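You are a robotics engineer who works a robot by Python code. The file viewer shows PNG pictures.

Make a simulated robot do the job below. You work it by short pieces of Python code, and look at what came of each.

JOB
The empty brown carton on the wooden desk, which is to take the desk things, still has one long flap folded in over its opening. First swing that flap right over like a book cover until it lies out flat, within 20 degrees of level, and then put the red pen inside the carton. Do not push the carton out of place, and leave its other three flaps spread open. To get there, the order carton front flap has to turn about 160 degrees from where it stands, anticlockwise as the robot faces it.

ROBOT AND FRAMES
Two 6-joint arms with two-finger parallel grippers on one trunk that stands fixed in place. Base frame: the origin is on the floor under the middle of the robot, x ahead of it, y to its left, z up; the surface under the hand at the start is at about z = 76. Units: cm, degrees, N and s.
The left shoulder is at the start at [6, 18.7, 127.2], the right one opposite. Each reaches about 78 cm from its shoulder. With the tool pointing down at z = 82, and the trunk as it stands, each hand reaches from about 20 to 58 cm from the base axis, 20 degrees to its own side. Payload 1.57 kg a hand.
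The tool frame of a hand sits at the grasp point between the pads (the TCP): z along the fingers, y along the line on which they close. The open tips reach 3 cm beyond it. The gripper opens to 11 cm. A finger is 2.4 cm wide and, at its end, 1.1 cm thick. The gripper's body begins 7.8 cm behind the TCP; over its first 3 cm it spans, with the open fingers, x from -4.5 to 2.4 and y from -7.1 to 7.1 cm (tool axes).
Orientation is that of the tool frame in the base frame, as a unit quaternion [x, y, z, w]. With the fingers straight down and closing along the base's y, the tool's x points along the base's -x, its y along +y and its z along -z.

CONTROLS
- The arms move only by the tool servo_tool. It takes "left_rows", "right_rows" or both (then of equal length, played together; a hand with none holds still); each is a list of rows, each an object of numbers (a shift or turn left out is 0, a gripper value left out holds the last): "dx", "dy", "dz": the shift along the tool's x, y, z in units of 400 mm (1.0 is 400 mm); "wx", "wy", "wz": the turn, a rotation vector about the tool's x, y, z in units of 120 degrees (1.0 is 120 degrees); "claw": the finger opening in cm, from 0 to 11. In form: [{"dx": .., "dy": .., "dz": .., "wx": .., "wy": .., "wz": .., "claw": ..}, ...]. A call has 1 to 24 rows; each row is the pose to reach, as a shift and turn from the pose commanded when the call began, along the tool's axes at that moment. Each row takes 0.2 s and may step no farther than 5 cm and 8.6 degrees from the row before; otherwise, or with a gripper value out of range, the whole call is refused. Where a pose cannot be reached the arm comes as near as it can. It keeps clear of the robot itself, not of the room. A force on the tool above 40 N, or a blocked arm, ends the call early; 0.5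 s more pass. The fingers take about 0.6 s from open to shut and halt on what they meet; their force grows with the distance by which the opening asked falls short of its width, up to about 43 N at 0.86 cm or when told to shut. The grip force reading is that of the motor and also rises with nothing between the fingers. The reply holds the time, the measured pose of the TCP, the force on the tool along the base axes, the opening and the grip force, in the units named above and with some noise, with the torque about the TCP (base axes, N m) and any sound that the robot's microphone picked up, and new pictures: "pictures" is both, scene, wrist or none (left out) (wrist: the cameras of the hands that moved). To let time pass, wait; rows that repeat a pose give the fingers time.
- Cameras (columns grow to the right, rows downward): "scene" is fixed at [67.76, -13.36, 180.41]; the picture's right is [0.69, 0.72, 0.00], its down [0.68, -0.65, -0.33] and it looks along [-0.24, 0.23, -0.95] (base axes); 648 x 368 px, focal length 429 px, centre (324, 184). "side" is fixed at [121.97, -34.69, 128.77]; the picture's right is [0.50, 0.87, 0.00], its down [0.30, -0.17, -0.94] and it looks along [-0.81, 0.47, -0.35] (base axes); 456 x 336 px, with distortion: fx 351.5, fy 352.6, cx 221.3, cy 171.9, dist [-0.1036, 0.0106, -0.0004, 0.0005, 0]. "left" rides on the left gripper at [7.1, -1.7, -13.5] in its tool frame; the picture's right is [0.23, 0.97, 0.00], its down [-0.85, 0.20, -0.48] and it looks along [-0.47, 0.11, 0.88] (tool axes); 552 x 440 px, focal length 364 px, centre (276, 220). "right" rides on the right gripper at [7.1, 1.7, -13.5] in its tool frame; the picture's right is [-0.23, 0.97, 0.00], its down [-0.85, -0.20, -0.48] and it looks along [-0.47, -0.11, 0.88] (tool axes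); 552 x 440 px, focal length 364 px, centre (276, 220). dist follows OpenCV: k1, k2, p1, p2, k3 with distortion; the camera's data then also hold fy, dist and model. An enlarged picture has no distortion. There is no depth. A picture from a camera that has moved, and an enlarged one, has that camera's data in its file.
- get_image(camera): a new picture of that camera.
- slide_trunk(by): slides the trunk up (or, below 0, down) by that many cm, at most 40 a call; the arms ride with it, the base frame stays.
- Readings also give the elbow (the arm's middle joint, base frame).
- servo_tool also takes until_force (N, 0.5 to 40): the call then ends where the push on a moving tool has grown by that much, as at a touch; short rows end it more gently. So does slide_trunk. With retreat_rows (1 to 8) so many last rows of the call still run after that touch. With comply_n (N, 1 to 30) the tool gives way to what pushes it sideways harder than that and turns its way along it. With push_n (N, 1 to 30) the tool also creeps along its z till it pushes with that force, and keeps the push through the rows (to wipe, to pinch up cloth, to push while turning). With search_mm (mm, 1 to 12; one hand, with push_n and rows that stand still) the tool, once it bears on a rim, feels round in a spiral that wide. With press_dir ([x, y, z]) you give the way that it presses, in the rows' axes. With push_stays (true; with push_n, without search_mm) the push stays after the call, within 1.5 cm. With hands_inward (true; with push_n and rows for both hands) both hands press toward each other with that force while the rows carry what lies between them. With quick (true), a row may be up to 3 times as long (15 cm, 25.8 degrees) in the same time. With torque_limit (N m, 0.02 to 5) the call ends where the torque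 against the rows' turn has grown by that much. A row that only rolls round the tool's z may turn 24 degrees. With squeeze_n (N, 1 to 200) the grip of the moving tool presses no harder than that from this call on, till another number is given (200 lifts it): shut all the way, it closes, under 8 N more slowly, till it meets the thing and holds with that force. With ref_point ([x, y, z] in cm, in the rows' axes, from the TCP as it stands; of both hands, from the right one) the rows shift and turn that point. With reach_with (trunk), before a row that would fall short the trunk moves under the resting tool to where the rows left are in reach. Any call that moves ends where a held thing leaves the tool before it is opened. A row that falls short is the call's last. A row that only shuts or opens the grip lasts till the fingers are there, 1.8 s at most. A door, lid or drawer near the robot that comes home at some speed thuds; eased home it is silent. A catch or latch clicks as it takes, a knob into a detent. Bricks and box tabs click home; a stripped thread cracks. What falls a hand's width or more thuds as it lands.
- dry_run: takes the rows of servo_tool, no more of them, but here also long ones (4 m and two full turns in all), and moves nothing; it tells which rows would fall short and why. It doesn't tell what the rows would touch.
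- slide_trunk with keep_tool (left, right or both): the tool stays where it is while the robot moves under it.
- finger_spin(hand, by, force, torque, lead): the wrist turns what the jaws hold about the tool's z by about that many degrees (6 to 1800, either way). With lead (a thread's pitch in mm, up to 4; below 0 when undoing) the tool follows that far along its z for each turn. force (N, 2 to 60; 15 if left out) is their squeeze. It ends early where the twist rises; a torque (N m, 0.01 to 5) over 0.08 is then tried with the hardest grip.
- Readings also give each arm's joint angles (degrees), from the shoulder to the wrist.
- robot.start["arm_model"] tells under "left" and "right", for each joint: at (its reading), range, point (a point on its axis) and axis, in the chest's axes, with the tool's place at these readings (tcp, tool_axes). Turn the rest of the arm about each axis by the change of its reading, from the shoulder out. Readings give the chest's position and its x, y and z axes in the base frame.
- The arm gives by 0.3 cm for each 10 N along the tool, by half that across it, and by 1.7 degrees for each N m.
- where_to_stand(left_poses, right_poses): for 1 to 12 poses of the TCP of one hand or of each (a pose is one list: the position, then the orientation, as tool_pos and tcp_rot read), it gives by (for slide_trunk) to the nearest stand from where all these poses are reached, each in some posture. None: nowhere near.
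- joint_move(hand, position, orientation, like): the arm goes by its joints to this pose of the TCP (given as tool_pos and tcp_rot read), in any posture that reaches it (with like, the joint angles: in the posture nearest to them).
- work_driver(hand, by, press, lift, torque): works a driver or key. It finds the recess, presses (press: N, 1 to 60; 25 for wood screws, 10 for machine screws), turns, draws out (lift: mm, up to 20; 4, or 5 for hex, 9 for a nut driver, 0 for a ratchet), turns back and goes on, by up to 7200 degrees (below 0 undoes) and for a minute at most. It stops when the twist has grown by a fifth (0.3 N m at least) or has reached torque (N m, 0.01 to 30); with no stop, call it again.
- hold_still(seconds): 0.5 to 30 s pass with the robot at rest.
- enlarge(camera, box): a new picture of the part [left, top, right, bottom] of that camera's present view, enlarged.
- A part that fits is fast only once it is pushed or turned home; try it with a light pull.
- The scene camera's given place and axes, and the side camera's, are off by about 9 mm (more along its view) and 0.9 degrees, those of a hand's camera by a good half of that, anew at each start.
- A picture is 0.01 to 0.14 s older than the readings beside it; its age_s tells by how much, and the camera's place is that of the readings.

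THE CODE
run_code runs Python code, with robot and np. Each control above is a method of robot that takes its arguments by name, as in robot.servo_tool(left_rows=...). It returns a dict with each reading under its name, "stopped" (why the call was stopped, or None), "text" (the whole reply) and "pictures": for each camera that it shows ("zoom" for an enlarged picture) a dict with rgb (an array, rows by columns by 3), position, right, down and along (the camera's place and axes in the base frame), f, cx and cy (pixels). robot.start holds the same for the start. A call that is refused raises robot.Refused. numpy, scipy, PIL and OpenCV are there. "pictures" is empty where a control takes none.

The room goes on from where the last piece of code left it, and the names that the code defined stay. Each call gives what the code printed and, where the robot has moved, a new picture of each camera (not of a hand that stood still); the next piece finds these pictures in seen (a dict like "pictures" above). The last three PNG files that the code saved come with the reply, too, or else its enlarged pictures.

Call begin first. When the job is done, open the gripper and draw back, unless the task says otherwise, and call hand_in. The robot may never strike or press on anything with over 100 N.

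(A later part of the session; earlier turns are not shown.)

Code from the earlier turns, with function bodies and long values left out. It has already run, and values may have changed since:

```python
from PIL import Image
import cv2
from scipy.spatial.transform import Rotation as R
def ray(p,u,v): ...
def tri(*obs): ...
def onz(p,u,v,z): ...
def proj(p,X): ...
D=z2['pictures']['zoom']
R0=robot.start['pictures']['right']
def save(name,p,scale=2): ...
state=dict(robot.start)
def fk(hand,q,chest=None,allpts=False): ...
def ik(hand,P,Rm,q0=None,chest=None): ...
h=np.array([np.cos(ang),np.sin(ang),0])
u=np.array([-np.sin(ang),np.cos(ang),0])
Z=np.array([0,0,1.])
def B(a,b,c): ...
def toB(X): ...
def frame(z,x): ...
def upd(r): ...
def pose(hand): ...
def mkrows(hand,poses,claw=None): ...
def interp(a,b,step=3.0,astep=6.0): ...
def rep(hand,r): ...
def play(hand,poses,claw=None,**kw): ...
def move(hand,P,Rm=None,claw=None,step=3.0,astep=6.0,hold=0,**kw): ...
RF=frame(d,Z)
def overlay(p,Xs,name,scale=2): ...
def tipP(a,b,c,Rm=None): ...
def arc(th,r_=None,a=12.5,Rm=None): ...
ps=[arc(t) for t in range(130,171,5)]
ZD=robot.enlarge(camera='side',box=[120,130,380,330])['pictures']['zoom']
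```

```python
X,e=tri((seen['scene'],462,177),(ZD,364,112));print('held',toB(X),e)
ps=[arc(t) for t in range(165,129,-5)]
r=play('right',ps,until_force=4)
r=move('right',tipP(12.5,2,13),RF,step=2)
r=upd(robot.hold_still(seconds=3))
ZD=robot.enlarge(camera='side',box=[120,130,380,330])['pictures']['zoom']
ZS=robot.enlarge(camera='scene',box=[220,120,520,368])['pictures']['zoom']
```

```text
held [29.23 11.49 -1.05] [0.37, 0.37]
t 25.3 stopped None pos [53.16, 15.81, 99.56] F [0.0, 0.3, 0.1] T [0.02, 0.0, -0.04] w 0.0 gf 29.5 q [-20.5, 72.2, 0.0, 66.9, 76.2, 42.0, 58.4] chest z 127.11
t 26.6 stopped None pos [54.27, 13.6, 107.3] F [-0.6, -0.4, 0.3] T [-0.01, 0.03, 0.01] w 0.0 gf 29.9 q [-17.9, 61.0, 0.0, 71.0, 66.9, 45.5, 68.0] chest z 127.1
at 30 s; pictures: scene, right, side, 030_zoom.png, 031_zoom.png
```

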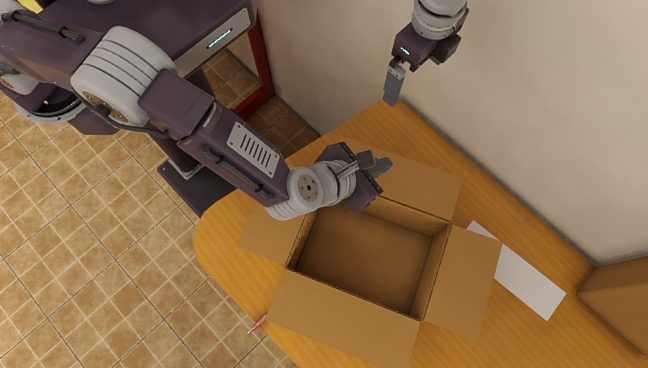

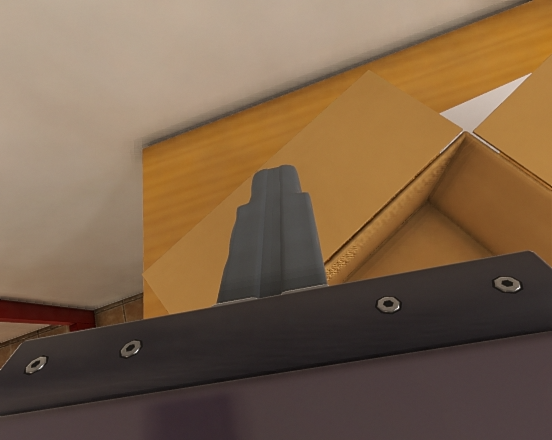

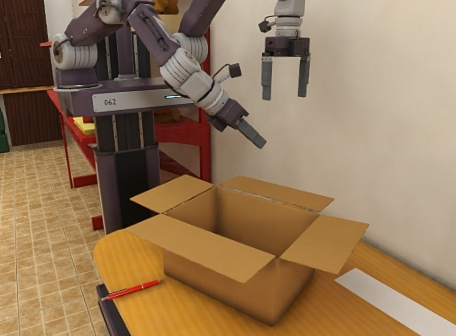

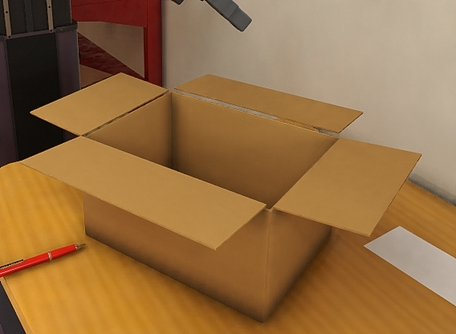

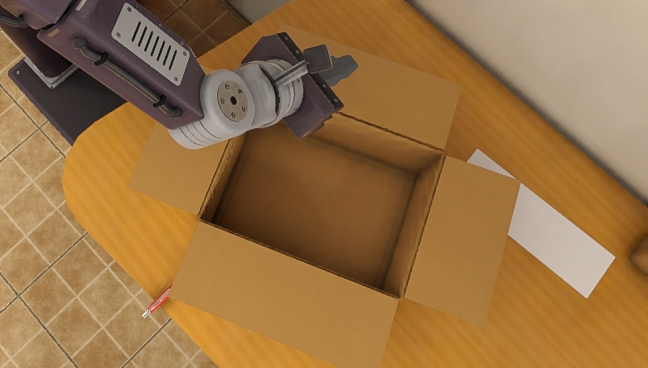

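```python
R2=seen['right']
Xf,e=tri((ZS,461,86),(ZD,364,112),(R2,368,70));Xh,e2=tri((ZS,445,150),(ZD,339,133),(R2,464,129))
print(toB(Xf),e,toB(Xh),e2,'angle above level',np.degrees(np.arctan2((Xf-Xh)[2],(Xf-Xh)@u)))
print('chair foot',onz(R0,198,177,0),'seat',onz(R0,175,255,45),onz(R0,266,295,45))
def boxedges(lo,hi):
    c=np.array([[x,y,z] for x in(lo[0],hi[0]) for y in(lo[1],hi[1]) for z in(lo[2],hi[2])],float)
    return [(c[i],c[j]) for i in range(8) for j in range(i+1,8) if bin(i^j).count('1')==1]
HB=[((-1.2,-1.6,-7.8),(1.2,1.6,3)),((-4.5,-5.5,-12.5),(2.4,5.5,-7.8)),((-3.7,-3.7,-20),(3.7,3.7,-12.5)),((6,-2.3,-16.5),(9.8,3,-12.7)),((-4.5,-4.5,-28.8),(4.5,4.5,-20))]
def drawhand(p,hand,name,scale=2):
    P,Rm=pose(hand)
    im=cv2.resize(p['rgb'],None,fx=scale,fy=scale,interpolation=cv2.INTER_CUBIC).copy()
    for lo,hi in HB:
        for a_,b_ in boxedges(lo,hi):
            A=proj(p,P+Rm@a_)*scale;Bq=proj(p,P+Rm@b_)*scale
            cv2.line(im,tuple(int(v) for v in A),tuple(int(v) for v in Bq),(0,255,255),1)
    Image.fromarray(im).save(name)
za=robot.enlarge(camera='side',box=[160,60,290,160])['pictures']['zoom']
zb=robot.enlarge(camera='scene',box=[270,125,410,230])['pictures']['zoom']
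zc=robot.enlarge(camera='side',box=[220,0,350,105])['pictures']['zoom']
drawhand(za,'right','h1.png');drawhand(zb,'right','h2.png');drawhand(zc,'left','h3.png')
```

```text
[29.47 10.62 -0.52] [0.6, 0.33, 0.4] [29.35 -0.12  0.37] [0.46, 0.18, 0.37] angle above level -4.744882472736124
chair foot [ 85.59 -52.13   0.  ] seat [ 93.45 -53.35  45.  ] [115.29 -29.61  45.  ]
at 30 s; pictures: h1.png, h2.png, h3.png
```

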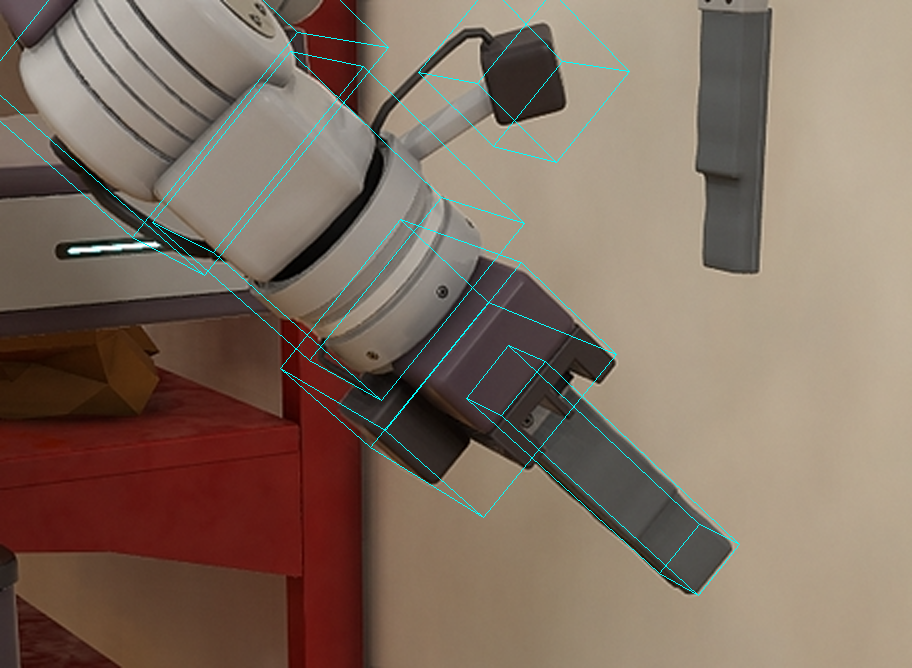

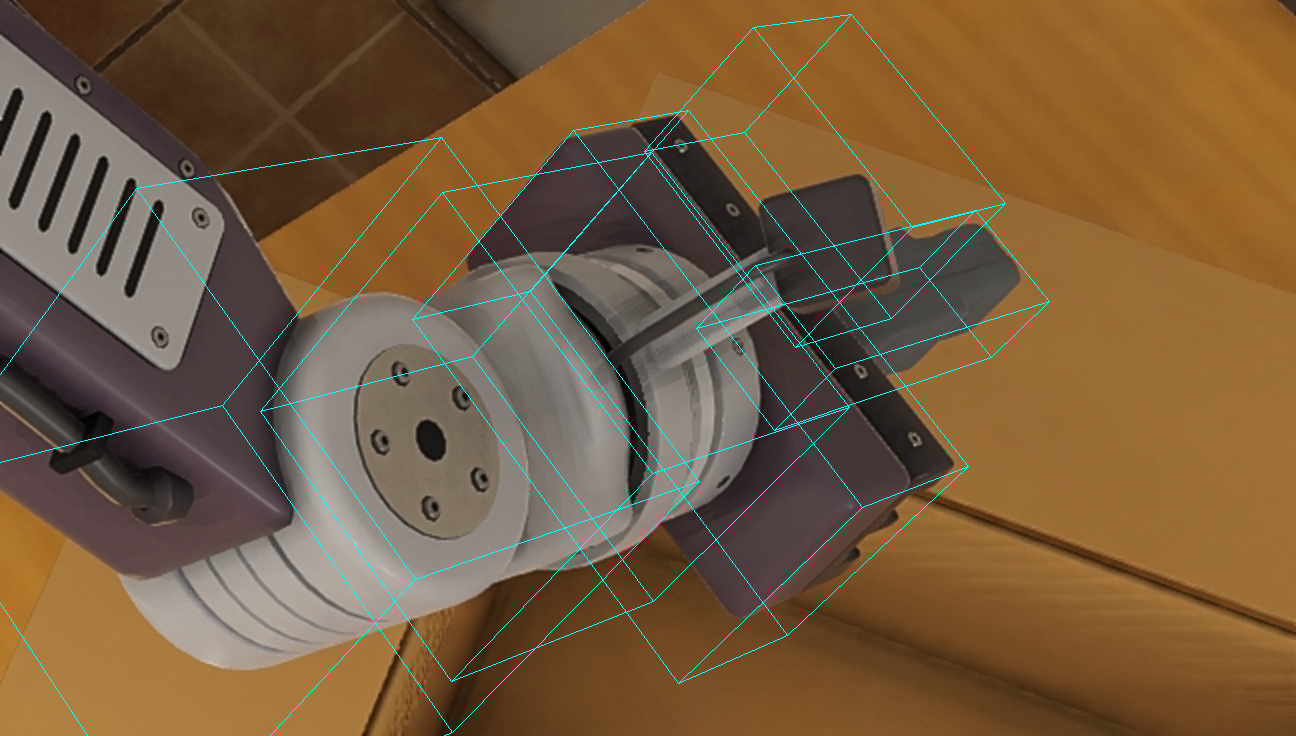

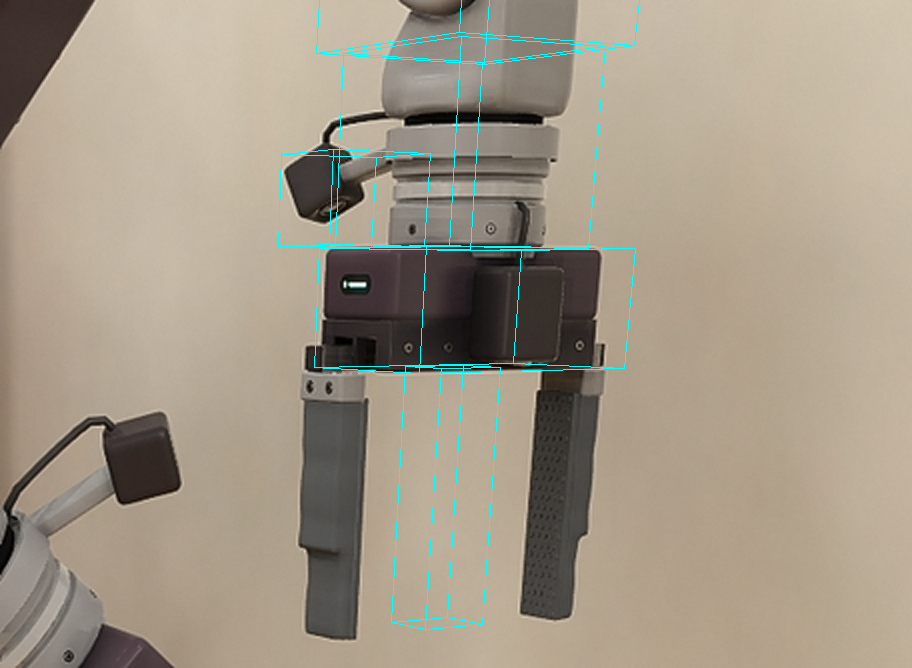

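```python
from scipy.spatial import cKDTree
def surf(lo,hi,s=0.5):
    ax=[np.linspace(lo[i],hi[i],max(2,int((hi[i]-lo[i])/s)+1)) for i in range(3)]
    g=np.stack(np.meshgrid(*ax,indexing='ij'),-1).reshape(-1,3)
    m=np.zeros(len(g),bool)
    for i in range(3): m|=(g[:,i]==lo[i])|(g[:,i]==hi[i])
    return g[m]
def cyl(r_,z0,z1):
    return np.array([[r_*np.cos(t),r_*np.sin(t),z] for t in np.linspace(0,6.28,40) for z in np.arange(z0,z1+.01,.5)])
parts={'fing':surf((-1.2,-3.5,-7.8),(1.2,3.5,3)),'body':np.vstack([surf((-2.4,-5.6,-12.5),(2.4,5.6,-7.8)),surf((-4.5,-2.5,-12.5),(-2.4,2.5,-8))]),
 'wrist':np.vstack([cyl(3.5,-17.5,-12.5),cyl(4.6,-28.5,-17.5)]),'cam':surf((5.7,0,-16.8),(9.4,3.6,-12.8))}
def quad(a,b,c,s=0.4):
    a,b,c=map(np.array,(a,b,c));n=int(np.linalg.norm(b-a)/s)+2;m=int(np.linalg.norm(c-a)/s)+2
    return np.array([a+(b-a)*i+(c-a)*j for i in np.linspace(0,1,n) for j in np.linspace(0,1,m)])
LL,WW,HH=29.2,21.2,16.3
cart=np.vstack([quad(B(0,0,0),B(LL,0,0),B(0,0,-HH)),quad(B(0,-WW,0),B(LL,-WW,0),B(0,-WW,-HH)),quad(B(0,0,0),B(0,-WW,0),B(0,0,-HH)),quad(B(LL,0,0),B(LL,-WW,0),B(LL,0,-HH)),
 quad(B(0,0,.3),B(LL,0,.3),B(0,10.7,-.5)),quad(B(0,-WW,.3),B(LL,-WW,.3),B(0,-WW-10.8,1)),quad(B(0,0,.3),B(0,-WW,.3),B(-10.8,0,1)),quad(B(LL,0,.3),B(LL,-WW,.3),B(LL+10.8,0,.6))])
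KT=cKDTree(cart)
def clear(P,Rm): return {k:round(float(KT.query(P+v@Rm.T)[0].min()),1) for k,v in parts.items()}
def graspR(phi,yaw=0):
    f=np.radians(phi);return R.from_euler('z',yaw,degrees=True).as_matrix()@frame((0,np.sin(f),-np.cos(f)),(0,-1,0))
for phi in(15,20,25):
    Rg=graspR(phi);tip=np.array([56,-20.8,76.3])
    for back in (0,4,8,12,18):
        P=tip-(3+back)*Rg[:,2]
        print(phi,back,P,clear(P,Rg),*ik('right',P,Rg,[0,80,0,40,20,70,-90],chest=[0.3,0,115]))
def placeR(t,az=0):
    t=np.radians(t);hh=R.from_euler('z',az,degrees=True).apply(h)
    return frame(hh*np.sin(t)-Z*np.cos(t),-hh)
for t,a,b,c,az in [(8,9,-11.5,-14,0),(10,10,-11.5,-14.2,0),(20,16.5,-12.5,-15.5,0),(20,16,-11,-15.5,15),(20,17,-13.5,-15.5,-10),(25,18,-13,-15.3,0)]:
    Rp=placeR(t,az);P=B(a,b,c)-3*Rp[:,2]
    for cz in(115,108):
        q,e=ik('right',P,Rp,[-20,80,0,40,0,60,0],chest=[0.3,0,cz]);print(t,a,az,P,clear(P,Rp),cz,q,round(e,2))
```

```text
15 0 [ 56.   -21.58  79.2 ] {'fing': 6.3, 'body': 0.6, 'wrist': 1.8, 'cam': 10.7} [  10.31   82.8     0.     44.85   17.74   56.47 -110.67] 8.215198449638009e-14
15 4 [ 56.   -22.61  83.06] {'fing': 3.8, 'body': 0.3, 'wrist': 3.9, 'cam': 11.4} [  11.45   76.53    0.     49.26   17.25   58.53 -111.04] 5.061303019328121e-11
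15 8 [ 56.   -23.65  86.93] {'fing': 3.6, 'body': 3.0, 'wrist': 7.7, 'cam': 13.3} [  12.59   71.33    0.     51.18   16.58   61.93 -110.98] 6.00306427362834e-10
15 12 [ 56.   -24.68  90.79] {'fing': 3.6, 'body': 7.0, 'wrist': 11.6, 'cam': 16.0} [  13.71   67.11    0.     50.96   15.87   66.46 -110.64] 4.7610592557422664e-14
15 18 [ 56.   -26.24  96.58] {'fing': 4.1, 'body': 13.0, 'wrist': 17.6, 'cam': 20.8} [  15.37   62.8     0.     46.46   14.9    75.36 -109.73] 1.9078131569762657e-14
20 0 [ 56.   -21.83  79.12] {'fing': 6.9, 'body': 1.7, 'wrist': 3.1, 'cam': 12.1} [  12.81   85.96    0.     39.43   22.31   61.22 -114.77] 1.2023539936325131e-14
20 4 [ 56.   -23.19  82.88] {'fing': 5.0, 'body': 1.7, 'wrist': 5.0, 'cam': 12.8} [  14.29   79.84    0.     43.81   21.73   63.29 -115.31] 4.106494282835315e-12
20 8 [ 56.   -24.56  86.64] {'fing': 5.0, 'body': 3.9, 'wrist': 8.6, 'cam': 14.7} [  15.76   75.      0.     45.31   20.92   66.85 -115.25] 7.551788562610301e-12
20 12 [ 56.   -25.93  90.4 ] {'fing': 5.0, 'body': 7.7, 'wrist': 12.4, 'cam': 17.2} [  17.2    71.32    0.     44.33   20.08   71.67 -114.77] 1.2916509749943636e-10
20 18 [ 56.   -27.98  96.03] {'fing': 5.6, 'body': 13.6, 'wrist': 18.2, 'cam': 21.9} [  19.32   68.43    0.     37.39   18.99   81.59 -113.32] 3.21212027580631e-14
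25 0 [ 56.   -22.07  79.02] {'fing': 7.5, 'body': 3.0, 'wrist': 4.4, 'cam': 13.4} [  15.19   90.88    0.     30.64   26.09   67.77 -117.16] 4.965846812774738e-13
25 4 [ 56.   -23.76  82.64] {'fing': 6.3, 'body': 3.0, 'wrist': 6.3, 'cam': 14.3} [  16.98   84.71    0.     35.47   25.49   69.64 -118.02] 4.696876438205221e-13
25 8 [ 56.   -25.45  86.27] {'fing': 6.3, 'body': 5.1, 'wrist': 9.6, 'cam': 16.1} [  18.74   80.38    0.     36.28   24.62   73.47 -117.93] 1.6838192414423724e-13
25 12 [ 56.   -27.14  89.89] {'fing': 6.3, 'body': 8.6, 'wrist': 13.3, 'cam': 18.6} [  20.45   77.7     0.     33.57   23.73   79.03 -117.13] 6.168247331074267e-10
25 18 [ 56.   -29.67  95.33] {'fing': 7.0, 'body': 14.4, 'wrist': 19.1, 'cam': 23.2} [  22.97   80.94    0.     14.23   22.94   94.61 -113.02] 0.08451528853832133
8 9 0 [56.97  1.91 80.97] {'fing': 6.2, 'body': 4.1, 'wrist': 3.4, 'cam': 0.1} 115 [-21.91  81.27   0.    42.32   0.72  48.52  -4.22] 0.0
8 9 0 [56.97  1.91 80.97] {'fing': 6.2, 'body': 4.1, 'wrist': 3.4, 'cam': 0.1} 108 [-21.91  70.44   0.    49.16   0.68  52.52  -4.16] 0.0
10 10 0 [57.78  2.3  80.75] {'fing': 6.2, 'body': 4.1, 'wrist': 3.8, 'cam': 0.1} 115 [-21.92  82.16   0.    41.2    0.91  46.76  -4.35] 0.0
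10 10 0 [57.78  2.3  80.75] {'fing': 6.2, 'body': 4.1, 'wrist': 3.8, 'cam': 0.1} 108 [-21.91  71.08   0.    48.59   0.86  50.45  -4.27] 0.0
20 16.5 0 [63.61  4.   79.32] {'fing': 5.2, 'body': 3.1, 'wrist': 5.2, 'cam': 0.9} 115 [-21.    97.3    0.    14.23   2.16  47.24  -5.84] 0.7
20 16.5 0 [63.61  4.   79.32] {'fing': 5.2, 'body': 3.1, 'wrist': 5.2, 'cam': 0.9} 108 [-20.98  84.86   0.    24.55   2.09  50.76  -5.75] 0.0
20 16 15 [62.66  4.91 79.32] {'fing': 5.6, 'body': 2.8, 'wrist': 4.8, 'cam': 0.1} 115 [-20.03  97.28   0.    14.23   9.1   48.86 -25.37] 0.62
20 16 15 [62.66  4.91 79.32] {'fing': 5.6, 'body': 2.8, 'wrist': 4.8, 'cam': 0.1} 108 [-19.99  83.91   0.    26.62   8.95  51.11 -25.2 ] 0.0
20 17 -10 [64.43  3.48 79.32] {'fing': 4.1, 'body': 2.4, 'wrist': 5.1, 'cam': 1.6} 115 [-21.67  97.36   0.    14.23  -2.73  46.41   7.43] 1.1
20 17 -10 [64.43  3.48 79.32] {'fing': 4.1, 'body': 2.4, 'wrist': 5.1, 'cam': 1.6} 108 [-21.69  89.73   0.    14.23  -2.45  55.72   7.  ] 0.25
25 18 0 [64.96  4.09 79.42] {'fing': 4.7, 'body': 2.6, 'wrist': 4.5, 'cam': 1.1} 115 [-20.39  98.05   0.    14.23   3.31  42.21  -7.23] 0.38
25 18 0 [64.96  4.09 79.42] {'fing': 4.7, 'body': 2.6, 'wrist': 4.5, 'cam': 1.1} 108 [-20.38  81.37   0.    33.81   3.5   40.06  -7.49] 0.0
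at 30 s; pictures: none, as the robot has not moved
```

```python
from scipy.optimize import differential_evolution
phi=np.radians(24);pdir=np.array([-np.cos(phi),0,np.sin(phi)])
pen_t=np.array([np.array([0.1,0,2.9])+s*pdir for s in np.linspace(-6.3,7.9,15)])
sub={k:v[::3] for k,v in parts.items()};sub['fing']=surf((-1.2,-2.8,-7.8),(1.2,2.8,3),1.0)
allh=np.vstack(list(sub.values()))
def mk(x):
    a,b,yaw,t,s=x
    Rp=placeR(t,yaw);Rp=R.from_rotvec(np.radians(s)*(Rp@pdir)).as_matrix()@Rp
    lowest=min((pen_t@Rp.T)[:,2].min()-0.5,(sub['fing']@Rp.T)[:,2].min())
    P=B(a,b,0);P[2]=76.2-lowest
    return P,Rp
def score(x,detail=False):
    P,Rp=mk(x);c=KT.query(P+np.vstack([allh,pen_t])@Rp.T)[0].min()
    W=P-24.3*Rp[:,2];reach=np.linalg.norm(W[:2]-[6.1,-18.8])
    if detail: return P,toB(P),round(c,1),round(reach,1),'pen tilt',np.degrees(np.arcsin((Rp@pdir)[2])).round(1),clear(P,Rp)
    return -c+max(0,reach-52.8)*2
for tr in [(24,24.1),(14,14.1),(5,5.1),(0,.1)]:
    s=differential_evolution(score,[(5,24),(-17,-4),(-60,100),tr,(-25,25)],maxiter=25,popsize=10,seed=1,polish=False)
    print(s.x,score(s.x,True))
```

```text
[ 19.11  -9.16  48.33  24.07 -23.36] (array([65.44,  8.59, 80.27]), array([ 19.11,  -9.16, -11.73]), np.float64(3.0), np.float64(52.3), 'pen tilt', np.float64(0.1), {'fing': 5.5, 'body': 4.3, 'wrist': 4.9, 'cam': 3.0})
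[ 16.25 -10.58 -36.24  14.01  22.33] (array([63.48,  6.06, 80.71]), array([ 16.25, -10.58, -11.29]), np.float64(3.3), np.float64(52.8), 'pen tilt', np.float64(-10.0), {'fing': 6.3, 'body': 3.4, 'wrist': 5.1, 'cam': 3.2})
[ 14.27  -9.32 -41.24   5.05  24.82] (array([61.15,  6.34, 81.93]), array([ 14.27,  -9.32, -10.07]), np.float64(4.0), np.float64(52.6), 'pen tilt', np.float64(-19.0), {'fing': 5.7, 'body': 4.0, 'wrist': 5.7, 'cam': 3.5})
[ 14.03  -9.51 -54.3    0.03  24.38] (array([61.02,  6.06, 82.59]), array([14.03, -9.51, -9.41]), np.float64(4.2), np.float64(52.7), 'pen tilt', np.float64(-24.0), {'fing': 6.5, 'body': 4.2, 'wrist': 6.0, 'cam': 4.2})
at 30 s; pictures: none, as the robot has not moved
```

```python
RG=graspR(24)
r=move('left',[42,27,127],step=3)
RD=frame((0,0,-1),(-1,0,0))
seq=interp(pose('right'),(np.array([50,-8,114.]),RD))+interp((np.array([50,-8,114.]),RD),(np.array([50,-28,117.]),RG))
q=None;mx=0
for P,Rm in seq:
    q,e=ik('right',P,Rm,q);mx=max(mx,e)
print(len(seq),mx,q)
if mx<0.1:
    r=move('right',[50,-8,114],RD)
    r=move('right',[50,-28,117],RG,claw=4)
    r=upd(robot.slide_trunk(by=-15));rep('right',r);rep('left',r)
```

```text
t 31.5 stopped None pos [41.91, 26.81, 126.98] F [-0.7, -0.9, -0.5] T [0.02, 0.0, 0.0] w 11.01 gf 0.0 q [12.6, 16.8, 0.0, 85.8, 0.0, 77.4, -12.7] chest z 127.18
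34 1.350367474835397e-10 [  23.52   46.77    0.     62.66   22.1    81.38 -118.94]
t 35.7 stopped None pos [49.87, -7.87, 113.91] F [-0.2, -0.1, 0.3] T [0.0, 0.01, -0.01] w 0.0 gf 29.2 q [-13.6, 40.3, 0.0, 77.0, 0.4, 62.3, 13.8] chest z 127.18
t 40.1 stopped None pos [50.25, -28.04, 116.92] F [0.7, 0.4, -0.7] T [0.02, -0.01, -0.01] w 4.02 gf 0.0 q [23.4, 47.2, 0.0, 61.5, 22.0, 82.0, -118.6] chest z 127.08
t 42.5 stopped None pos [50.29, -28.05, 101.85] F [0.7, 1.1, 0.6] T [0.0, 0.05, 0.02] w 4.02 gf 0.0 q [23.4, 47.2, 0.0, 61.6, 22.0, 81.8, -118.6] chest z 112.16
t 42.5 stopped None pos [41.95, 26.73, 111.89] F [-0.1, 1.4, -0.3] T [0.0, -0.01, 0.0] w 11.01 gf 0.1 q [12.6, 16.7, 0.0, 86.0, 0.0, 77.3, -12.6] chest z 112.16
at 42 s; pictures: scene, right, left, side
```

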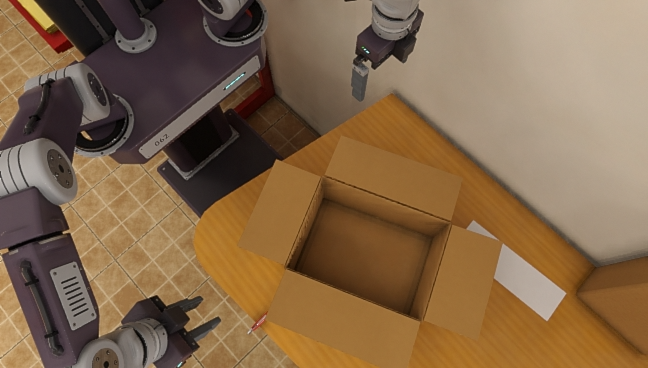

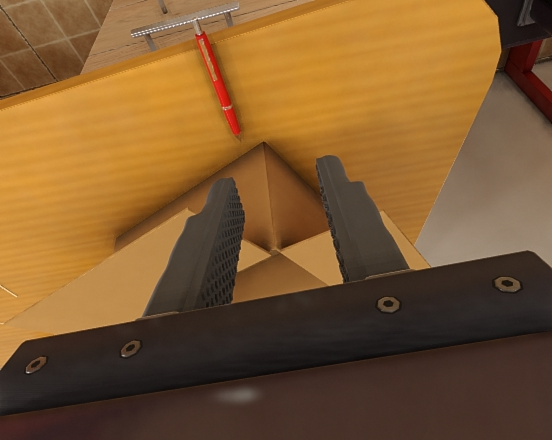

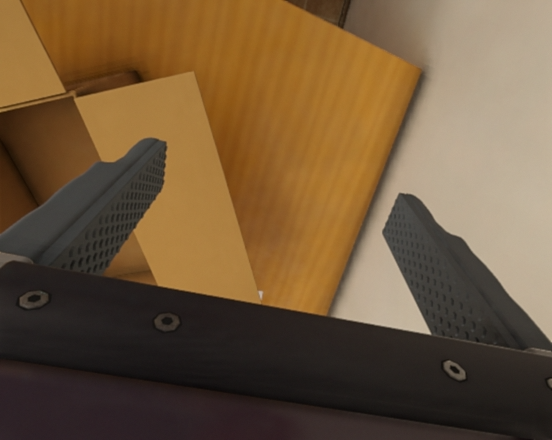

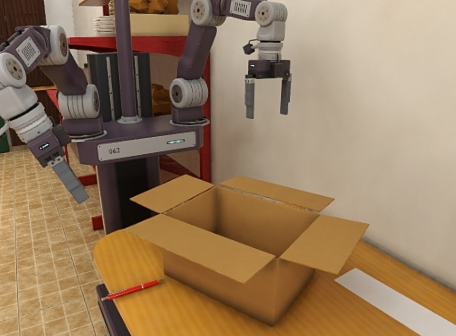

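```python
R3=seen['right']
print(tri((R3,197,20),(R0,198,156),(D,21,252)),tri((R3,240,141),(R0,278,138),(D,113,222)))
G=np.array([56,-20.6,76.4])
Pa=G-12*RG[:,2]+np.array([0,-1,0])
print(clear(Pa,RG))
r=move('right',Pa,RG,step=2,hold=2)
R4=robot.get_image(camera='right')['pictures']['right']
save('r4.png',R4)
```

```text
(array([ 55.84, -26.67,  76.36]), [0.3, 0.19, 0.17]) (array([ 55.98, -12.18,  76.24]), [0.21, 0.17, 0.28])
{'fing': 6.8, 'body': 6.4, 'wrist': 10.9, 'cam': 17.2}
t 44.7 stopped None pos [56.0, -26.35, 87.3] F [-0.7, 0.7, 0.3] T [0.01, -0.02, 0.02] w 4.02 gf 0.0 q [19.5, 74.6, 0.0, 39.3, 23.4, 75.6, -117.5] chest z 112.16
at 45 s; pictures: scene, right, side, r4.png
```

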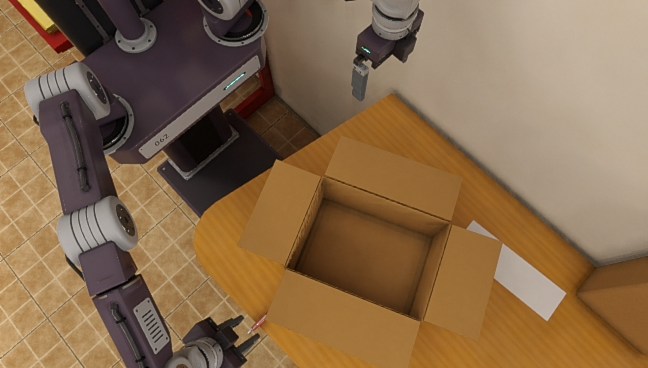

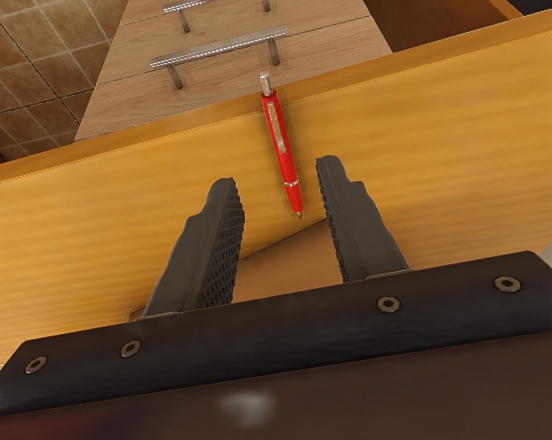

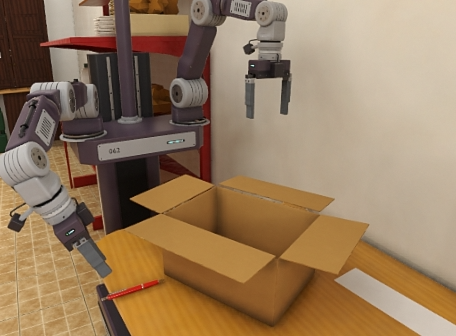

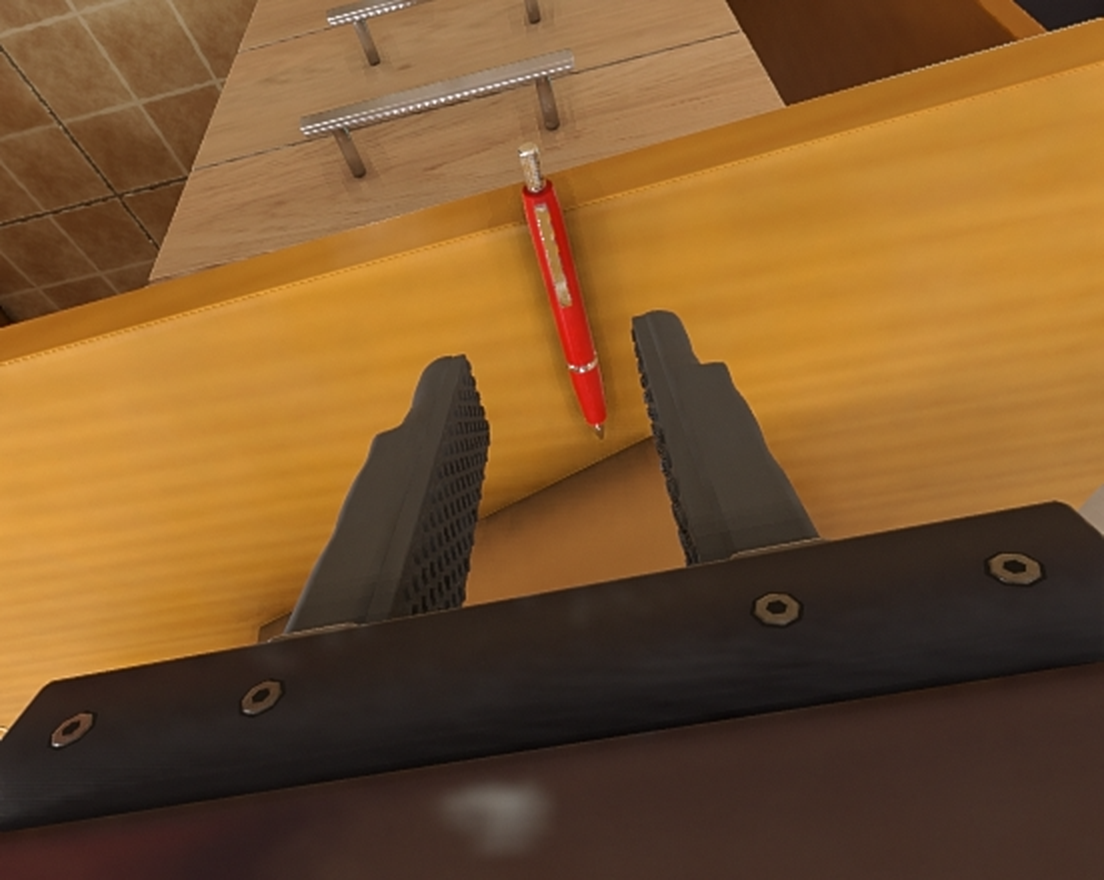

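```python
E1=tri((R4,264.5,75),(R3,197,20),(R0,198,156));E2=tri((R4,300.5,219),(R3,240,141),(R0,278,138));print(E1,E2)
print(onz(R4,264.5,75,76.3),onz(R4,300.5,219,76.3),'edge',onz(R4,260,113,75.7))
P,Rm=pose('right')
print('tips expected',proj(R4,P+Rm@np.array([1.2,-2,3])),proj(R4,P+Rm@np.array([1.2,2,3])))
G=np.array([55.9,-20.3,76.4])
r=move('right',G-5.5*RG[:,2],RG,step=1.5,hold=2,until_force=4)
ZD=robot.enlarge(camera='side',box=[60,215,200,325])['pictures']['zoom']
```

```text
(array([ 55.75, -26.65,  76.63]), [0.08, 0.2, 0.19]) (array([ 55.9 , -12.08,  76.5 ]), [0.07, 0.1, 0.14])
[ 55.77 -26.54  76.3 ] [ 55.85 -11.77  76.3 ] edge [ 56.75 -23.56  75.7 ]
tips expected [232.18 178.44] [313.03 160.76]
t 48.1 stopped None pos [55.77, -22.69, 81.59] F [-0.2, 1.0, -0.6] T [0.03, 0.0, -0.01] w 4.02 gf 0.1 q [15.6, 78.4, 0.0, 44.6, 25.5, 66.0, -118.1] chest z 112.16
at 48 s; pictures: scene, right, side, 045_zoom.png
```

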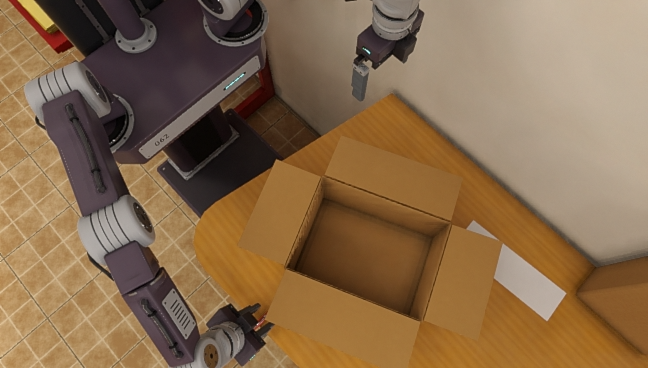

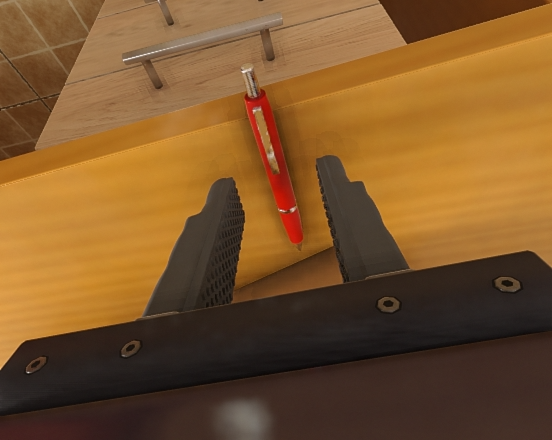

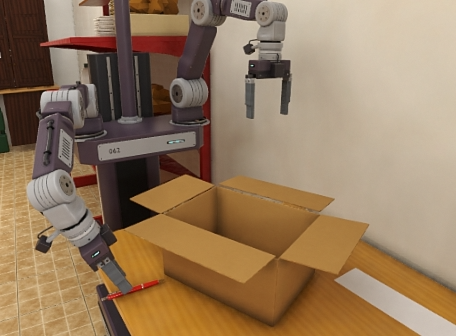

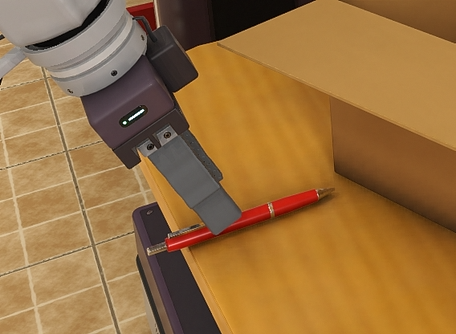

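```python
r=move('right',np.array([55.85,-20.4,77.2])-3*RG[:,2],RG,step=0.6,until_force=2.5)
if not r['stopped']:
    r=move('right',np.array([55.85,-20.4,76.0])-3*RG[:,2],RG,step=0.12,until_force=2.0)
r=upd(robot.hold_still(seconds=0.6));print(state['right_mean force'],state['right_tool_pos'])
P,Rm=pose('right');print('low corner',P+Rm@np.array([1.2,0,3]))
ZD=robot.enlarge(camera='side',box=[80,250,180,325])['pictures']['zoom']
```

```text
t 49.4 stopped None pos [55.91, -21.5, 79.78] F [0.2, -0.8, 0.3] T [-0.02, 0.05, 0.01] w 4.02 gf 0.0 q [14.3, 80.3, 0.0, 44.3, 26.1, 64.1, -117.8] chest z 112.16
t 51.5 stopped stopped in row 8 (right hand): the force on the tool changed by as much as was asked; the commanded pose now lies on the row's line, as far along as the tool got pos [55.92, -21.64, 79.23] F [-0.1, 1.1, -0.3] T [0.01, 0.02, 0.03] w 4.02 gf 0.1 q [14.5, 81.6, 0.0, 43.0, 26.0, 64.2, -117.9] chest z 112.16
[0.41, -0.23, -0.04] [55.92, -21.64, 79.23]
low corner [ 55.91 -21.52  76.  ]
at 52 s; pictures: scene, right, side, 050_zoom.png
```

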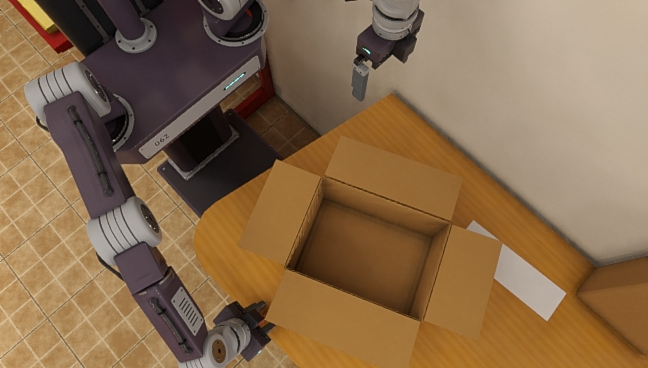

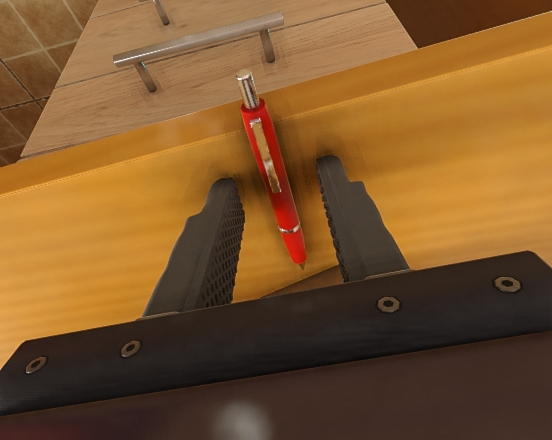

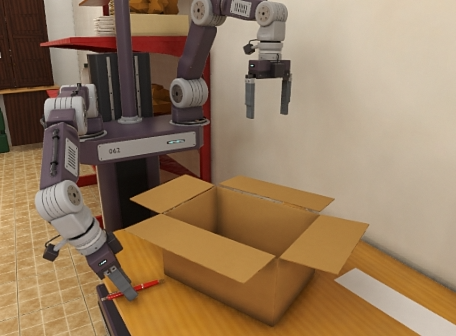

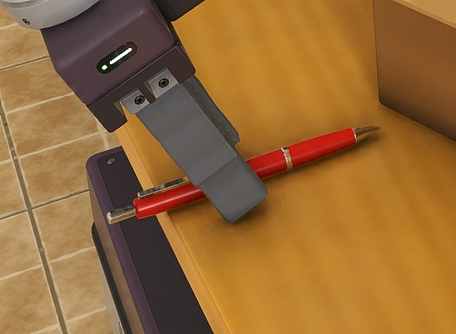

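```python
r=upd(robot.servo_tool(right_rows=[{'claw':2.2}]*2));rep('right',r)
r=upd(robot.servo_tool(right_rows=[{'claw':0}]*6,squeeze_n=16));rep('right',r)
if 0.6<state['right_grip_width']<1.5:
    P,Rm=pose('right')
    r=move('right',P+np.array([0,-1.3,3]),RG,step=0.6,hold=2)
ZD=robot.enlarge(camera='side',box=[80,240,180,315])['pictures']['zoom']
```

```text
t 52.9 stopped None pos [55.96, -21.59, 79.23] F [-0.3, -0.9, 0.1] T [0.0, -0.02, -0.01] w 2.17 gf 0.1 q [14.4, 81.8, 0.0, 42.6, 26.0, 64.5, -117.7] chest z 112.16
t 55.2 stopped None pos [55.97, -21.62, 79.26] F [-0.7, 0.0, 0.1] T [0.0, -0.03, 0.0] w 1.11 gf 17.4 q [14.3, 81.7, 0.0, 42.8, 25.8, 64.3, -117.6] chest z 112.16
t 57.0 stopped None pos [55.97, -23.02, 82.13] F [0.1, -0.2, 0.1] T [-0.01, -0.02, -0.02] w 1.11 gf 17.6 q [15.7, 77.7, 0.0, 44.2, 25.0, 67.1, -117.6] chest z 112.24
at 57 s; pictures: scene, right, side, 055_zoom.png
```

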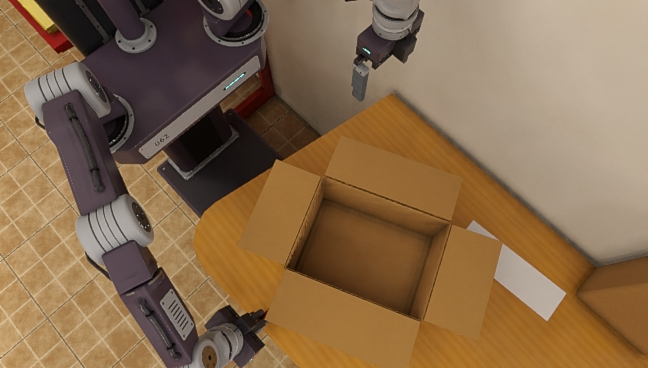

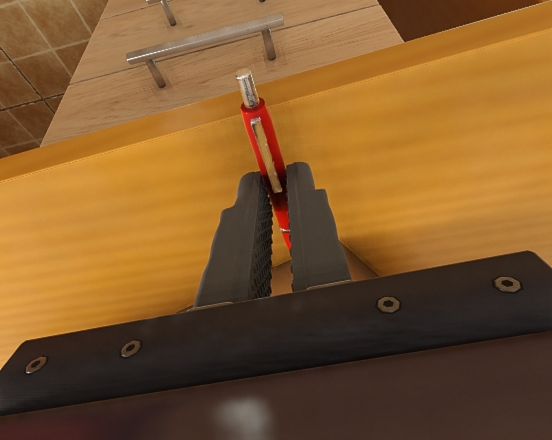

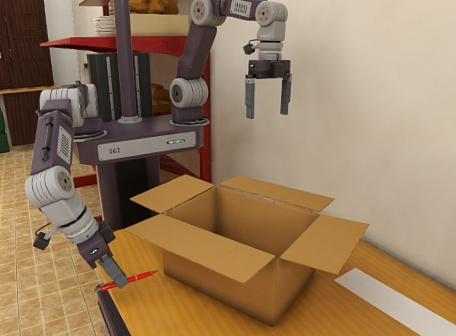

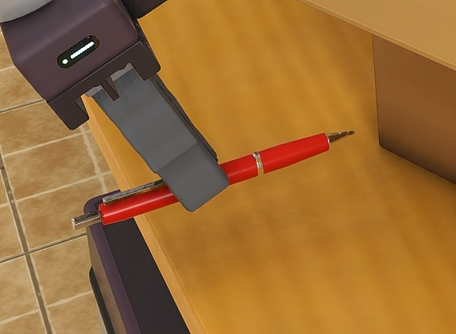

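```python
pen_t=np.array([np.array([0.0,0,3.0])+s*pdir for s in np.linspace(-6.3,8.4,30)])
parts['pen']=pen_t;parts['fing']=surf((-1.2,-2.9,-7.8),(1.2,2.9,3))
w1=np.array([52.5,-26.8,85.]);w2=np.array([52,-26.5,102.])
seq=interp(pose('right'),(w1,RG),1.5)+interp((w1,RG),(w2,RG),2)
q=None;mc=99;me=0
for P,Rm in seq:
    q,e=ik('right',P,Rm,q);me=max(me,e);mc=min(mc,min(clear(P,Rm).values()))
print('min clear',mc,'ik',me)
if mc>2.3 and me<0.1: r=play('right',seq)
sub['fing']=surf((-1.2,-2.4,0),(1.2,2.4,3),0.6);allh=np.vstack(list(sub.values()))
def mk(x):
    a,b,yaw,t,s=x
    Rp=placeR(t,yaw);Rp=R.from_rotvec(np.radians(s)*(Rp@pdir)).as_matrix()@Rp
    lowest=min((pen_t@Rp.T)[:,2].min()-0.55,(sub['fing']@Rp.T)[:,2].min())
    P=B(a,b,0);P[2]=76.7-lowest
    return P,Rp
def score2(x):
    P,Rp=mk(x);pts_=np.vstack([allh,pen_t])@Rp.T
    c=min(KT.query(P+pts_+[0,0,dz])[0].min() for dz in(0,6))
    W=P-24.3*Rp[:,2];reach=np.linalg.norm(W[:2]-[6.1,-18.8])
    return -c+max(0,reach-52.8)*2
for tr in [(24,24.1),(18,18.1)]:
  for yr in [(-70,0),(0,80)]:
    s=differential_evolution(score2,[(12,24),(-17,-4),yr,tr,(-26,26)],maxiter=20,popsize=10,seed=1,polish=False)
    print(s.x,score(s.x,True),ik('right',*mk(s.x),[-20,80,0,40,0,60,0],chest=[0.3,0,108]))
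```

```text
min clear 3.0 ik 1.4822773762024553e-10
t 60.1 stopped None pos [51.8, -26.56, 102.25] F [0.4, 0.9, 0.7] T [0.0, -0.01, -0.01] w 1.11 gf 17.0 q [21.1, 49.3, 0.0, 56.7, 22.4, 83.4, -115.6] chest z 112.24
[ 17.47 -12.44 -33.81  24.09  13.34] (array([65.38,  4.91, 80.4 ]), array([ 17.47, -12.44, -11.6 ]), np.float64(3.2), np.float64(52.7), 'pen tilt', np.float64(0.1), {'fing': 5.6, 'body': 3.2, 'wrist': 5.5, 'cam': 3.2, 'pen': 3.4}) (array([-22.34,  79.27,   0.  ,  37.14,  -2.42,  36.4 ,  34.9 ]), np.float64(9.726835849583463e-11))
[ 18.91  -9.31  46.61  24.07 -20.42] (array([65.33,  8.36, 80.56]), array([ 18.91,  -9.31, -11.44]), np.float64(2.9), np.float64(52.8), 'pen tilt', np.float64(0.1), {'fing': 6.2, 'body': 4.5, 'wrist': 5.6, 'cam': 2.9, 'pen': 3.0}) (array([-22.34,  80.85,   0.  ,  35.15,  11.07,  33.97, -61.86]), np.float64(2.502297403303655e-13))
[ 17.68 -10.87 -36.21  18.03  23.7 ] (array([64.89,  6.43, 80.75]), array([ 17.68, -10.87, -11.25]), np.float64(3.3), np.float64(52.7), 'pen tilt', np.float64(-6.0), {'fing': 6.6, 'body': 3.3, 'wrist': 4.9, 'cam': 3.2, 'pen': 3.4}) (array([-19.8 ,  79.24,   0.  ,  37.17,  15.14,  36.93,  26.64]), np.float64(5.934068539628205e-12))
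[ 18.87  -9.87  50.59  18.07 -25.76] (array([65.53,  7.84, 80.7 ]), array([ 18.87,  -9.87, -11.3 ]), np.float64(3.3), np.float64(52.7), 'pen tilt', np.float64(-5.9), {'fing': 6.1, 'body': 4.7, 'wrist': 5.7, 'cam': 3.3, 'pen': 3.4}) (array([-23.91,  80.14,   0.  ,  36.1 ,   1.14,  33.22, -59.99]), np.float64(3.7637731221911674e-14))
at 60 s; pictures: scene, right, side
```

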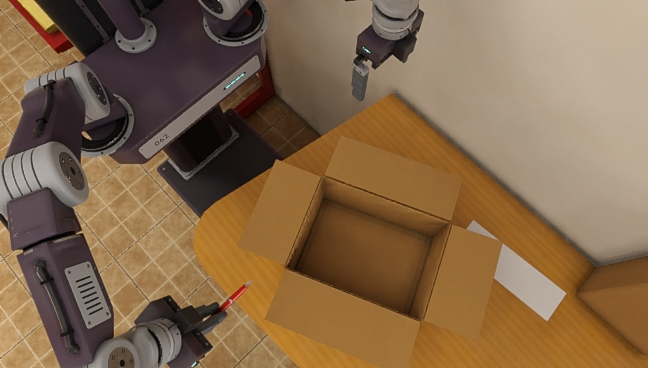

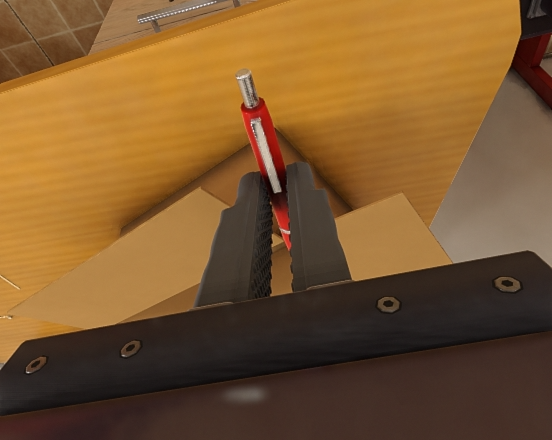

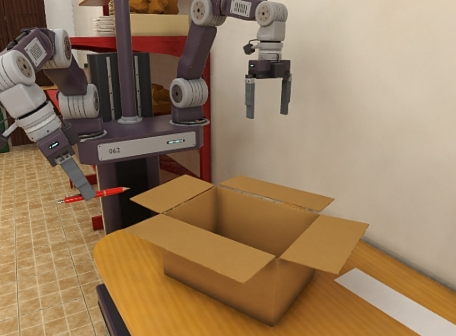

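```python
PP,RP=mk([17.4,-12.3,-33.8,24,13.3])
r=upd(robot.slide_trunk(by=-4.0,keep_tool='right'));rep('right',r)
above=PP-3.5*h+22*Z
mid=PP+7*Z
seq1=interp(pose('right'),(above,RP),2.5,5)
seq2=interp((above,RP),(mid,RP),1.5)+interp((mid,RP),(PP,RP),1)
q=None;ok=True
for P,Rm in seq1+seq2:
    q,e=ik('right',P,Rm,q);c=clear(P,Rm);print(P,q,round(e,2),min(c.values()),min(c,key=c.get))
    ok&=(e<0.1 and min(c.values())>2.5)
print(ok)
if ok: r=play('right',seq1)
```

```text
t 61.4 stopped None pos [51.79, -26.54, 102.21] F [-0.7, -0.2, 0.4] T [-0.06, -0.04, 0.03] w 1.11 gf 17.4 q [21.1, 48.3, 0.0, 50.1, 22.3, 90.5, -112.7] chest z 108.33
[ 52.31 -25.04 102.22] [  19.59   47.17    0.     52.81   23.49   87.35 -107.28] 0.0 7.4 pen
[ 52.82 -23.54 102.23] [  18.11   45.38    0.     56.42   24.66   83.76 -102.1 ] 0.0 7.1 pen
[ 53.34 -22.03 102.24] [ 16.54  43.73   0.    59.72  25.73  80.21 -96.85] 0.0 6.7 fing
[ 53.85 -20.53 102.25] [ 14.86  42.22   0.    62.71  26.67  76.67 -91.5 ] 0.0 6.2 fing
[ 54.37 -19.03 102.26] [ 13.06  40.85   0.    65.39  27.45  73.17 -86.01] 0.0 6.0 fing
[ 54.89 -17.53 102.27] [ 11.16  39.64   0.    67.76  28.04  69.71 -80.33] 0.0 6.0 fing
[ 55.4  -16.03 102.27] [  9.13  38.6    0.    69.8   28.41  66.31 -74.43] 0.0 6.0 fing
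[ 55.92 -14.53 102.28] [  7.    37.73   0.    71.48  28.49  63.   -68.25] 0.0 6.1 fing
[ 56.43 -13.02 102.29] [  4.76  37.06   0.    72.78  28.24  59.82 -61.74] 0.0 6.1 fing
[ 56.95 -11.52 102.3 ] [  2.42  36.6    0.    73.67  27.59  56.81 -54.84] 0.0 6.2 fing
[ 57.47 -10.02 102.31] [ -0.    36.38   0.    74.12  26.49  54.02 -47.49] 0.0 6.2 fing
[ 57.98  -8.52 102.32] [ -2.49  36.42   0.    74.09  24.86  51.54 -39.64] 0.0 6.3 fing
[ 58.5   -7.02 102.33] [ -5.03  36.73   0.    73.54  22.69  49.45 -31.27] 0.0 6.3 fing
[ 59.01  -5.52 102.34] [ -7.59  37.34   0.    72.42  19.95  47.85 -22.4 ] 0.0 6.4 fing
[ 59.53  -4.01 102.35] [-10.15  38.29   0.    70.68  16.71  46.84 -13.09] 0.0 6.4 fing
[ 60.05  -2.51 102.36] [-12.69  39.59   0.    68.24  13.07  46.53  -3.47] 0.0 6.7 fing
[ 60.56  -1.01 102.37] [-15.18  41.31   0.    65.     9.21  47.03   6.26] 0.0 7.2 fing
[ 61.08   0.49 102.38] [-17.61  43.51   0.    60.81   5.34  48.45  15.86] 0.0 7.8 fing
[ 61.59   1.99 102.39] [-19.94  46.31   0.    55.4    1.67  50.92  25.1 ] 0.0 8.3 pen
[ 62.11   3.49 102.39] [-22.17  49.95   0.    48.25  -1.64  54.69  33.74] 0.0 8.5 pen
[ 62.4    3.63 101.03] [-22.19  51.2    0.    48.9   -1.69  52.8   33.84] 0.0 7.3 pen
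[62.68  3.77 99.67] [-22.21  52.57   0.    49.27  -1.75  51.05  33.93] 0.0 6.2 pen
[62.97  3.91 98.3 ] [-22.24  54.08   0.    49.37  -1.8   49.44  34.03] 0.0 5.3 pen
[63.26  4.05 96.94] [-22.26  55.71   0.    49.21  -1.86  47.97  34.12] 0.0 4.5 pen
[63.54  4.18 95.58] [-22.28  57.47   0.    48.77  -1.91  46.66  34.2 ] 0.0 4.1 pen
[63.83  4.32 94.21] [-22.3   59.35   0.    48.05  -1.96  45.5   34.29] 0.0 4.1 pen
[64.12  4.46 92.85] [-22.32  61.36   0.    47.04  -2.01  44.5   34.36] 0.0 4.1 pen
[64.4   4.6  91.49] [-22.34  63.51   0.    45.7   -2.05  43.68  34.43] 0.0 4.1 pen
[64.69  4.74 90.12] [-22.37  65.83   0.    44.    -2.09  43.07  34.5 ] 0.0 4.1 pen
[64.98  4.87 88.76] [-22.39  68.32   0.    41.88  -2.12  42.7   34.54] 0.0 3.8 pen
[65.26  5.01 87.39] [-22.41  71.05   0.    39.23  -2.14  42.62  34.58] 0.0 3.5 pen
[65.26  5.01 86.39] [-22.41  72.12   0.    39.26  -2.18  41.53  34.64] 0.0 3.4 body
[65.26  5.01 85.39] [-22.41  73.28   0.    39.1   -2.23  40.53  34.7 ] 0.0 3.4 body
[65.26  5.01 84.39] [-22.41  74.53   0.    38.75  -2.27  39.63  34.75] 0.0 3.3 cam
[65.26  5.01 83.39] [-22.41  75.86   0.    38.2   -2.31  38.84  34.8 ] 0.0 3.2 cam
[65.26  5.01 82.39] [-22.41  77.3    0.    37.44  -2.34  38.17  34.85] 0.0 3.1 cam
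[65.26  5.01 81.39] [-22.41  78.83   0.    36.45  -2.37  37.62  34.88] 0.0 3.1 cam
[65.26  5.01 80.39] [-22.41  80.49   0.    35.2   -2.39  37.22  34.91] 0.0 3.0 cam
True
t 66.6 stopped None pos [62.39, 3.48, 102.58] F [0.3, -0.9, 0.1] T [-0.01, 0.03, -0.02] w 1.11 gf 17.3 q [-22.0, 49.0, 0.0, 49.4, -1.5, 54.1, 33.8] chest z 108.4
at 67 s; pictures: scene, right, left, side
```

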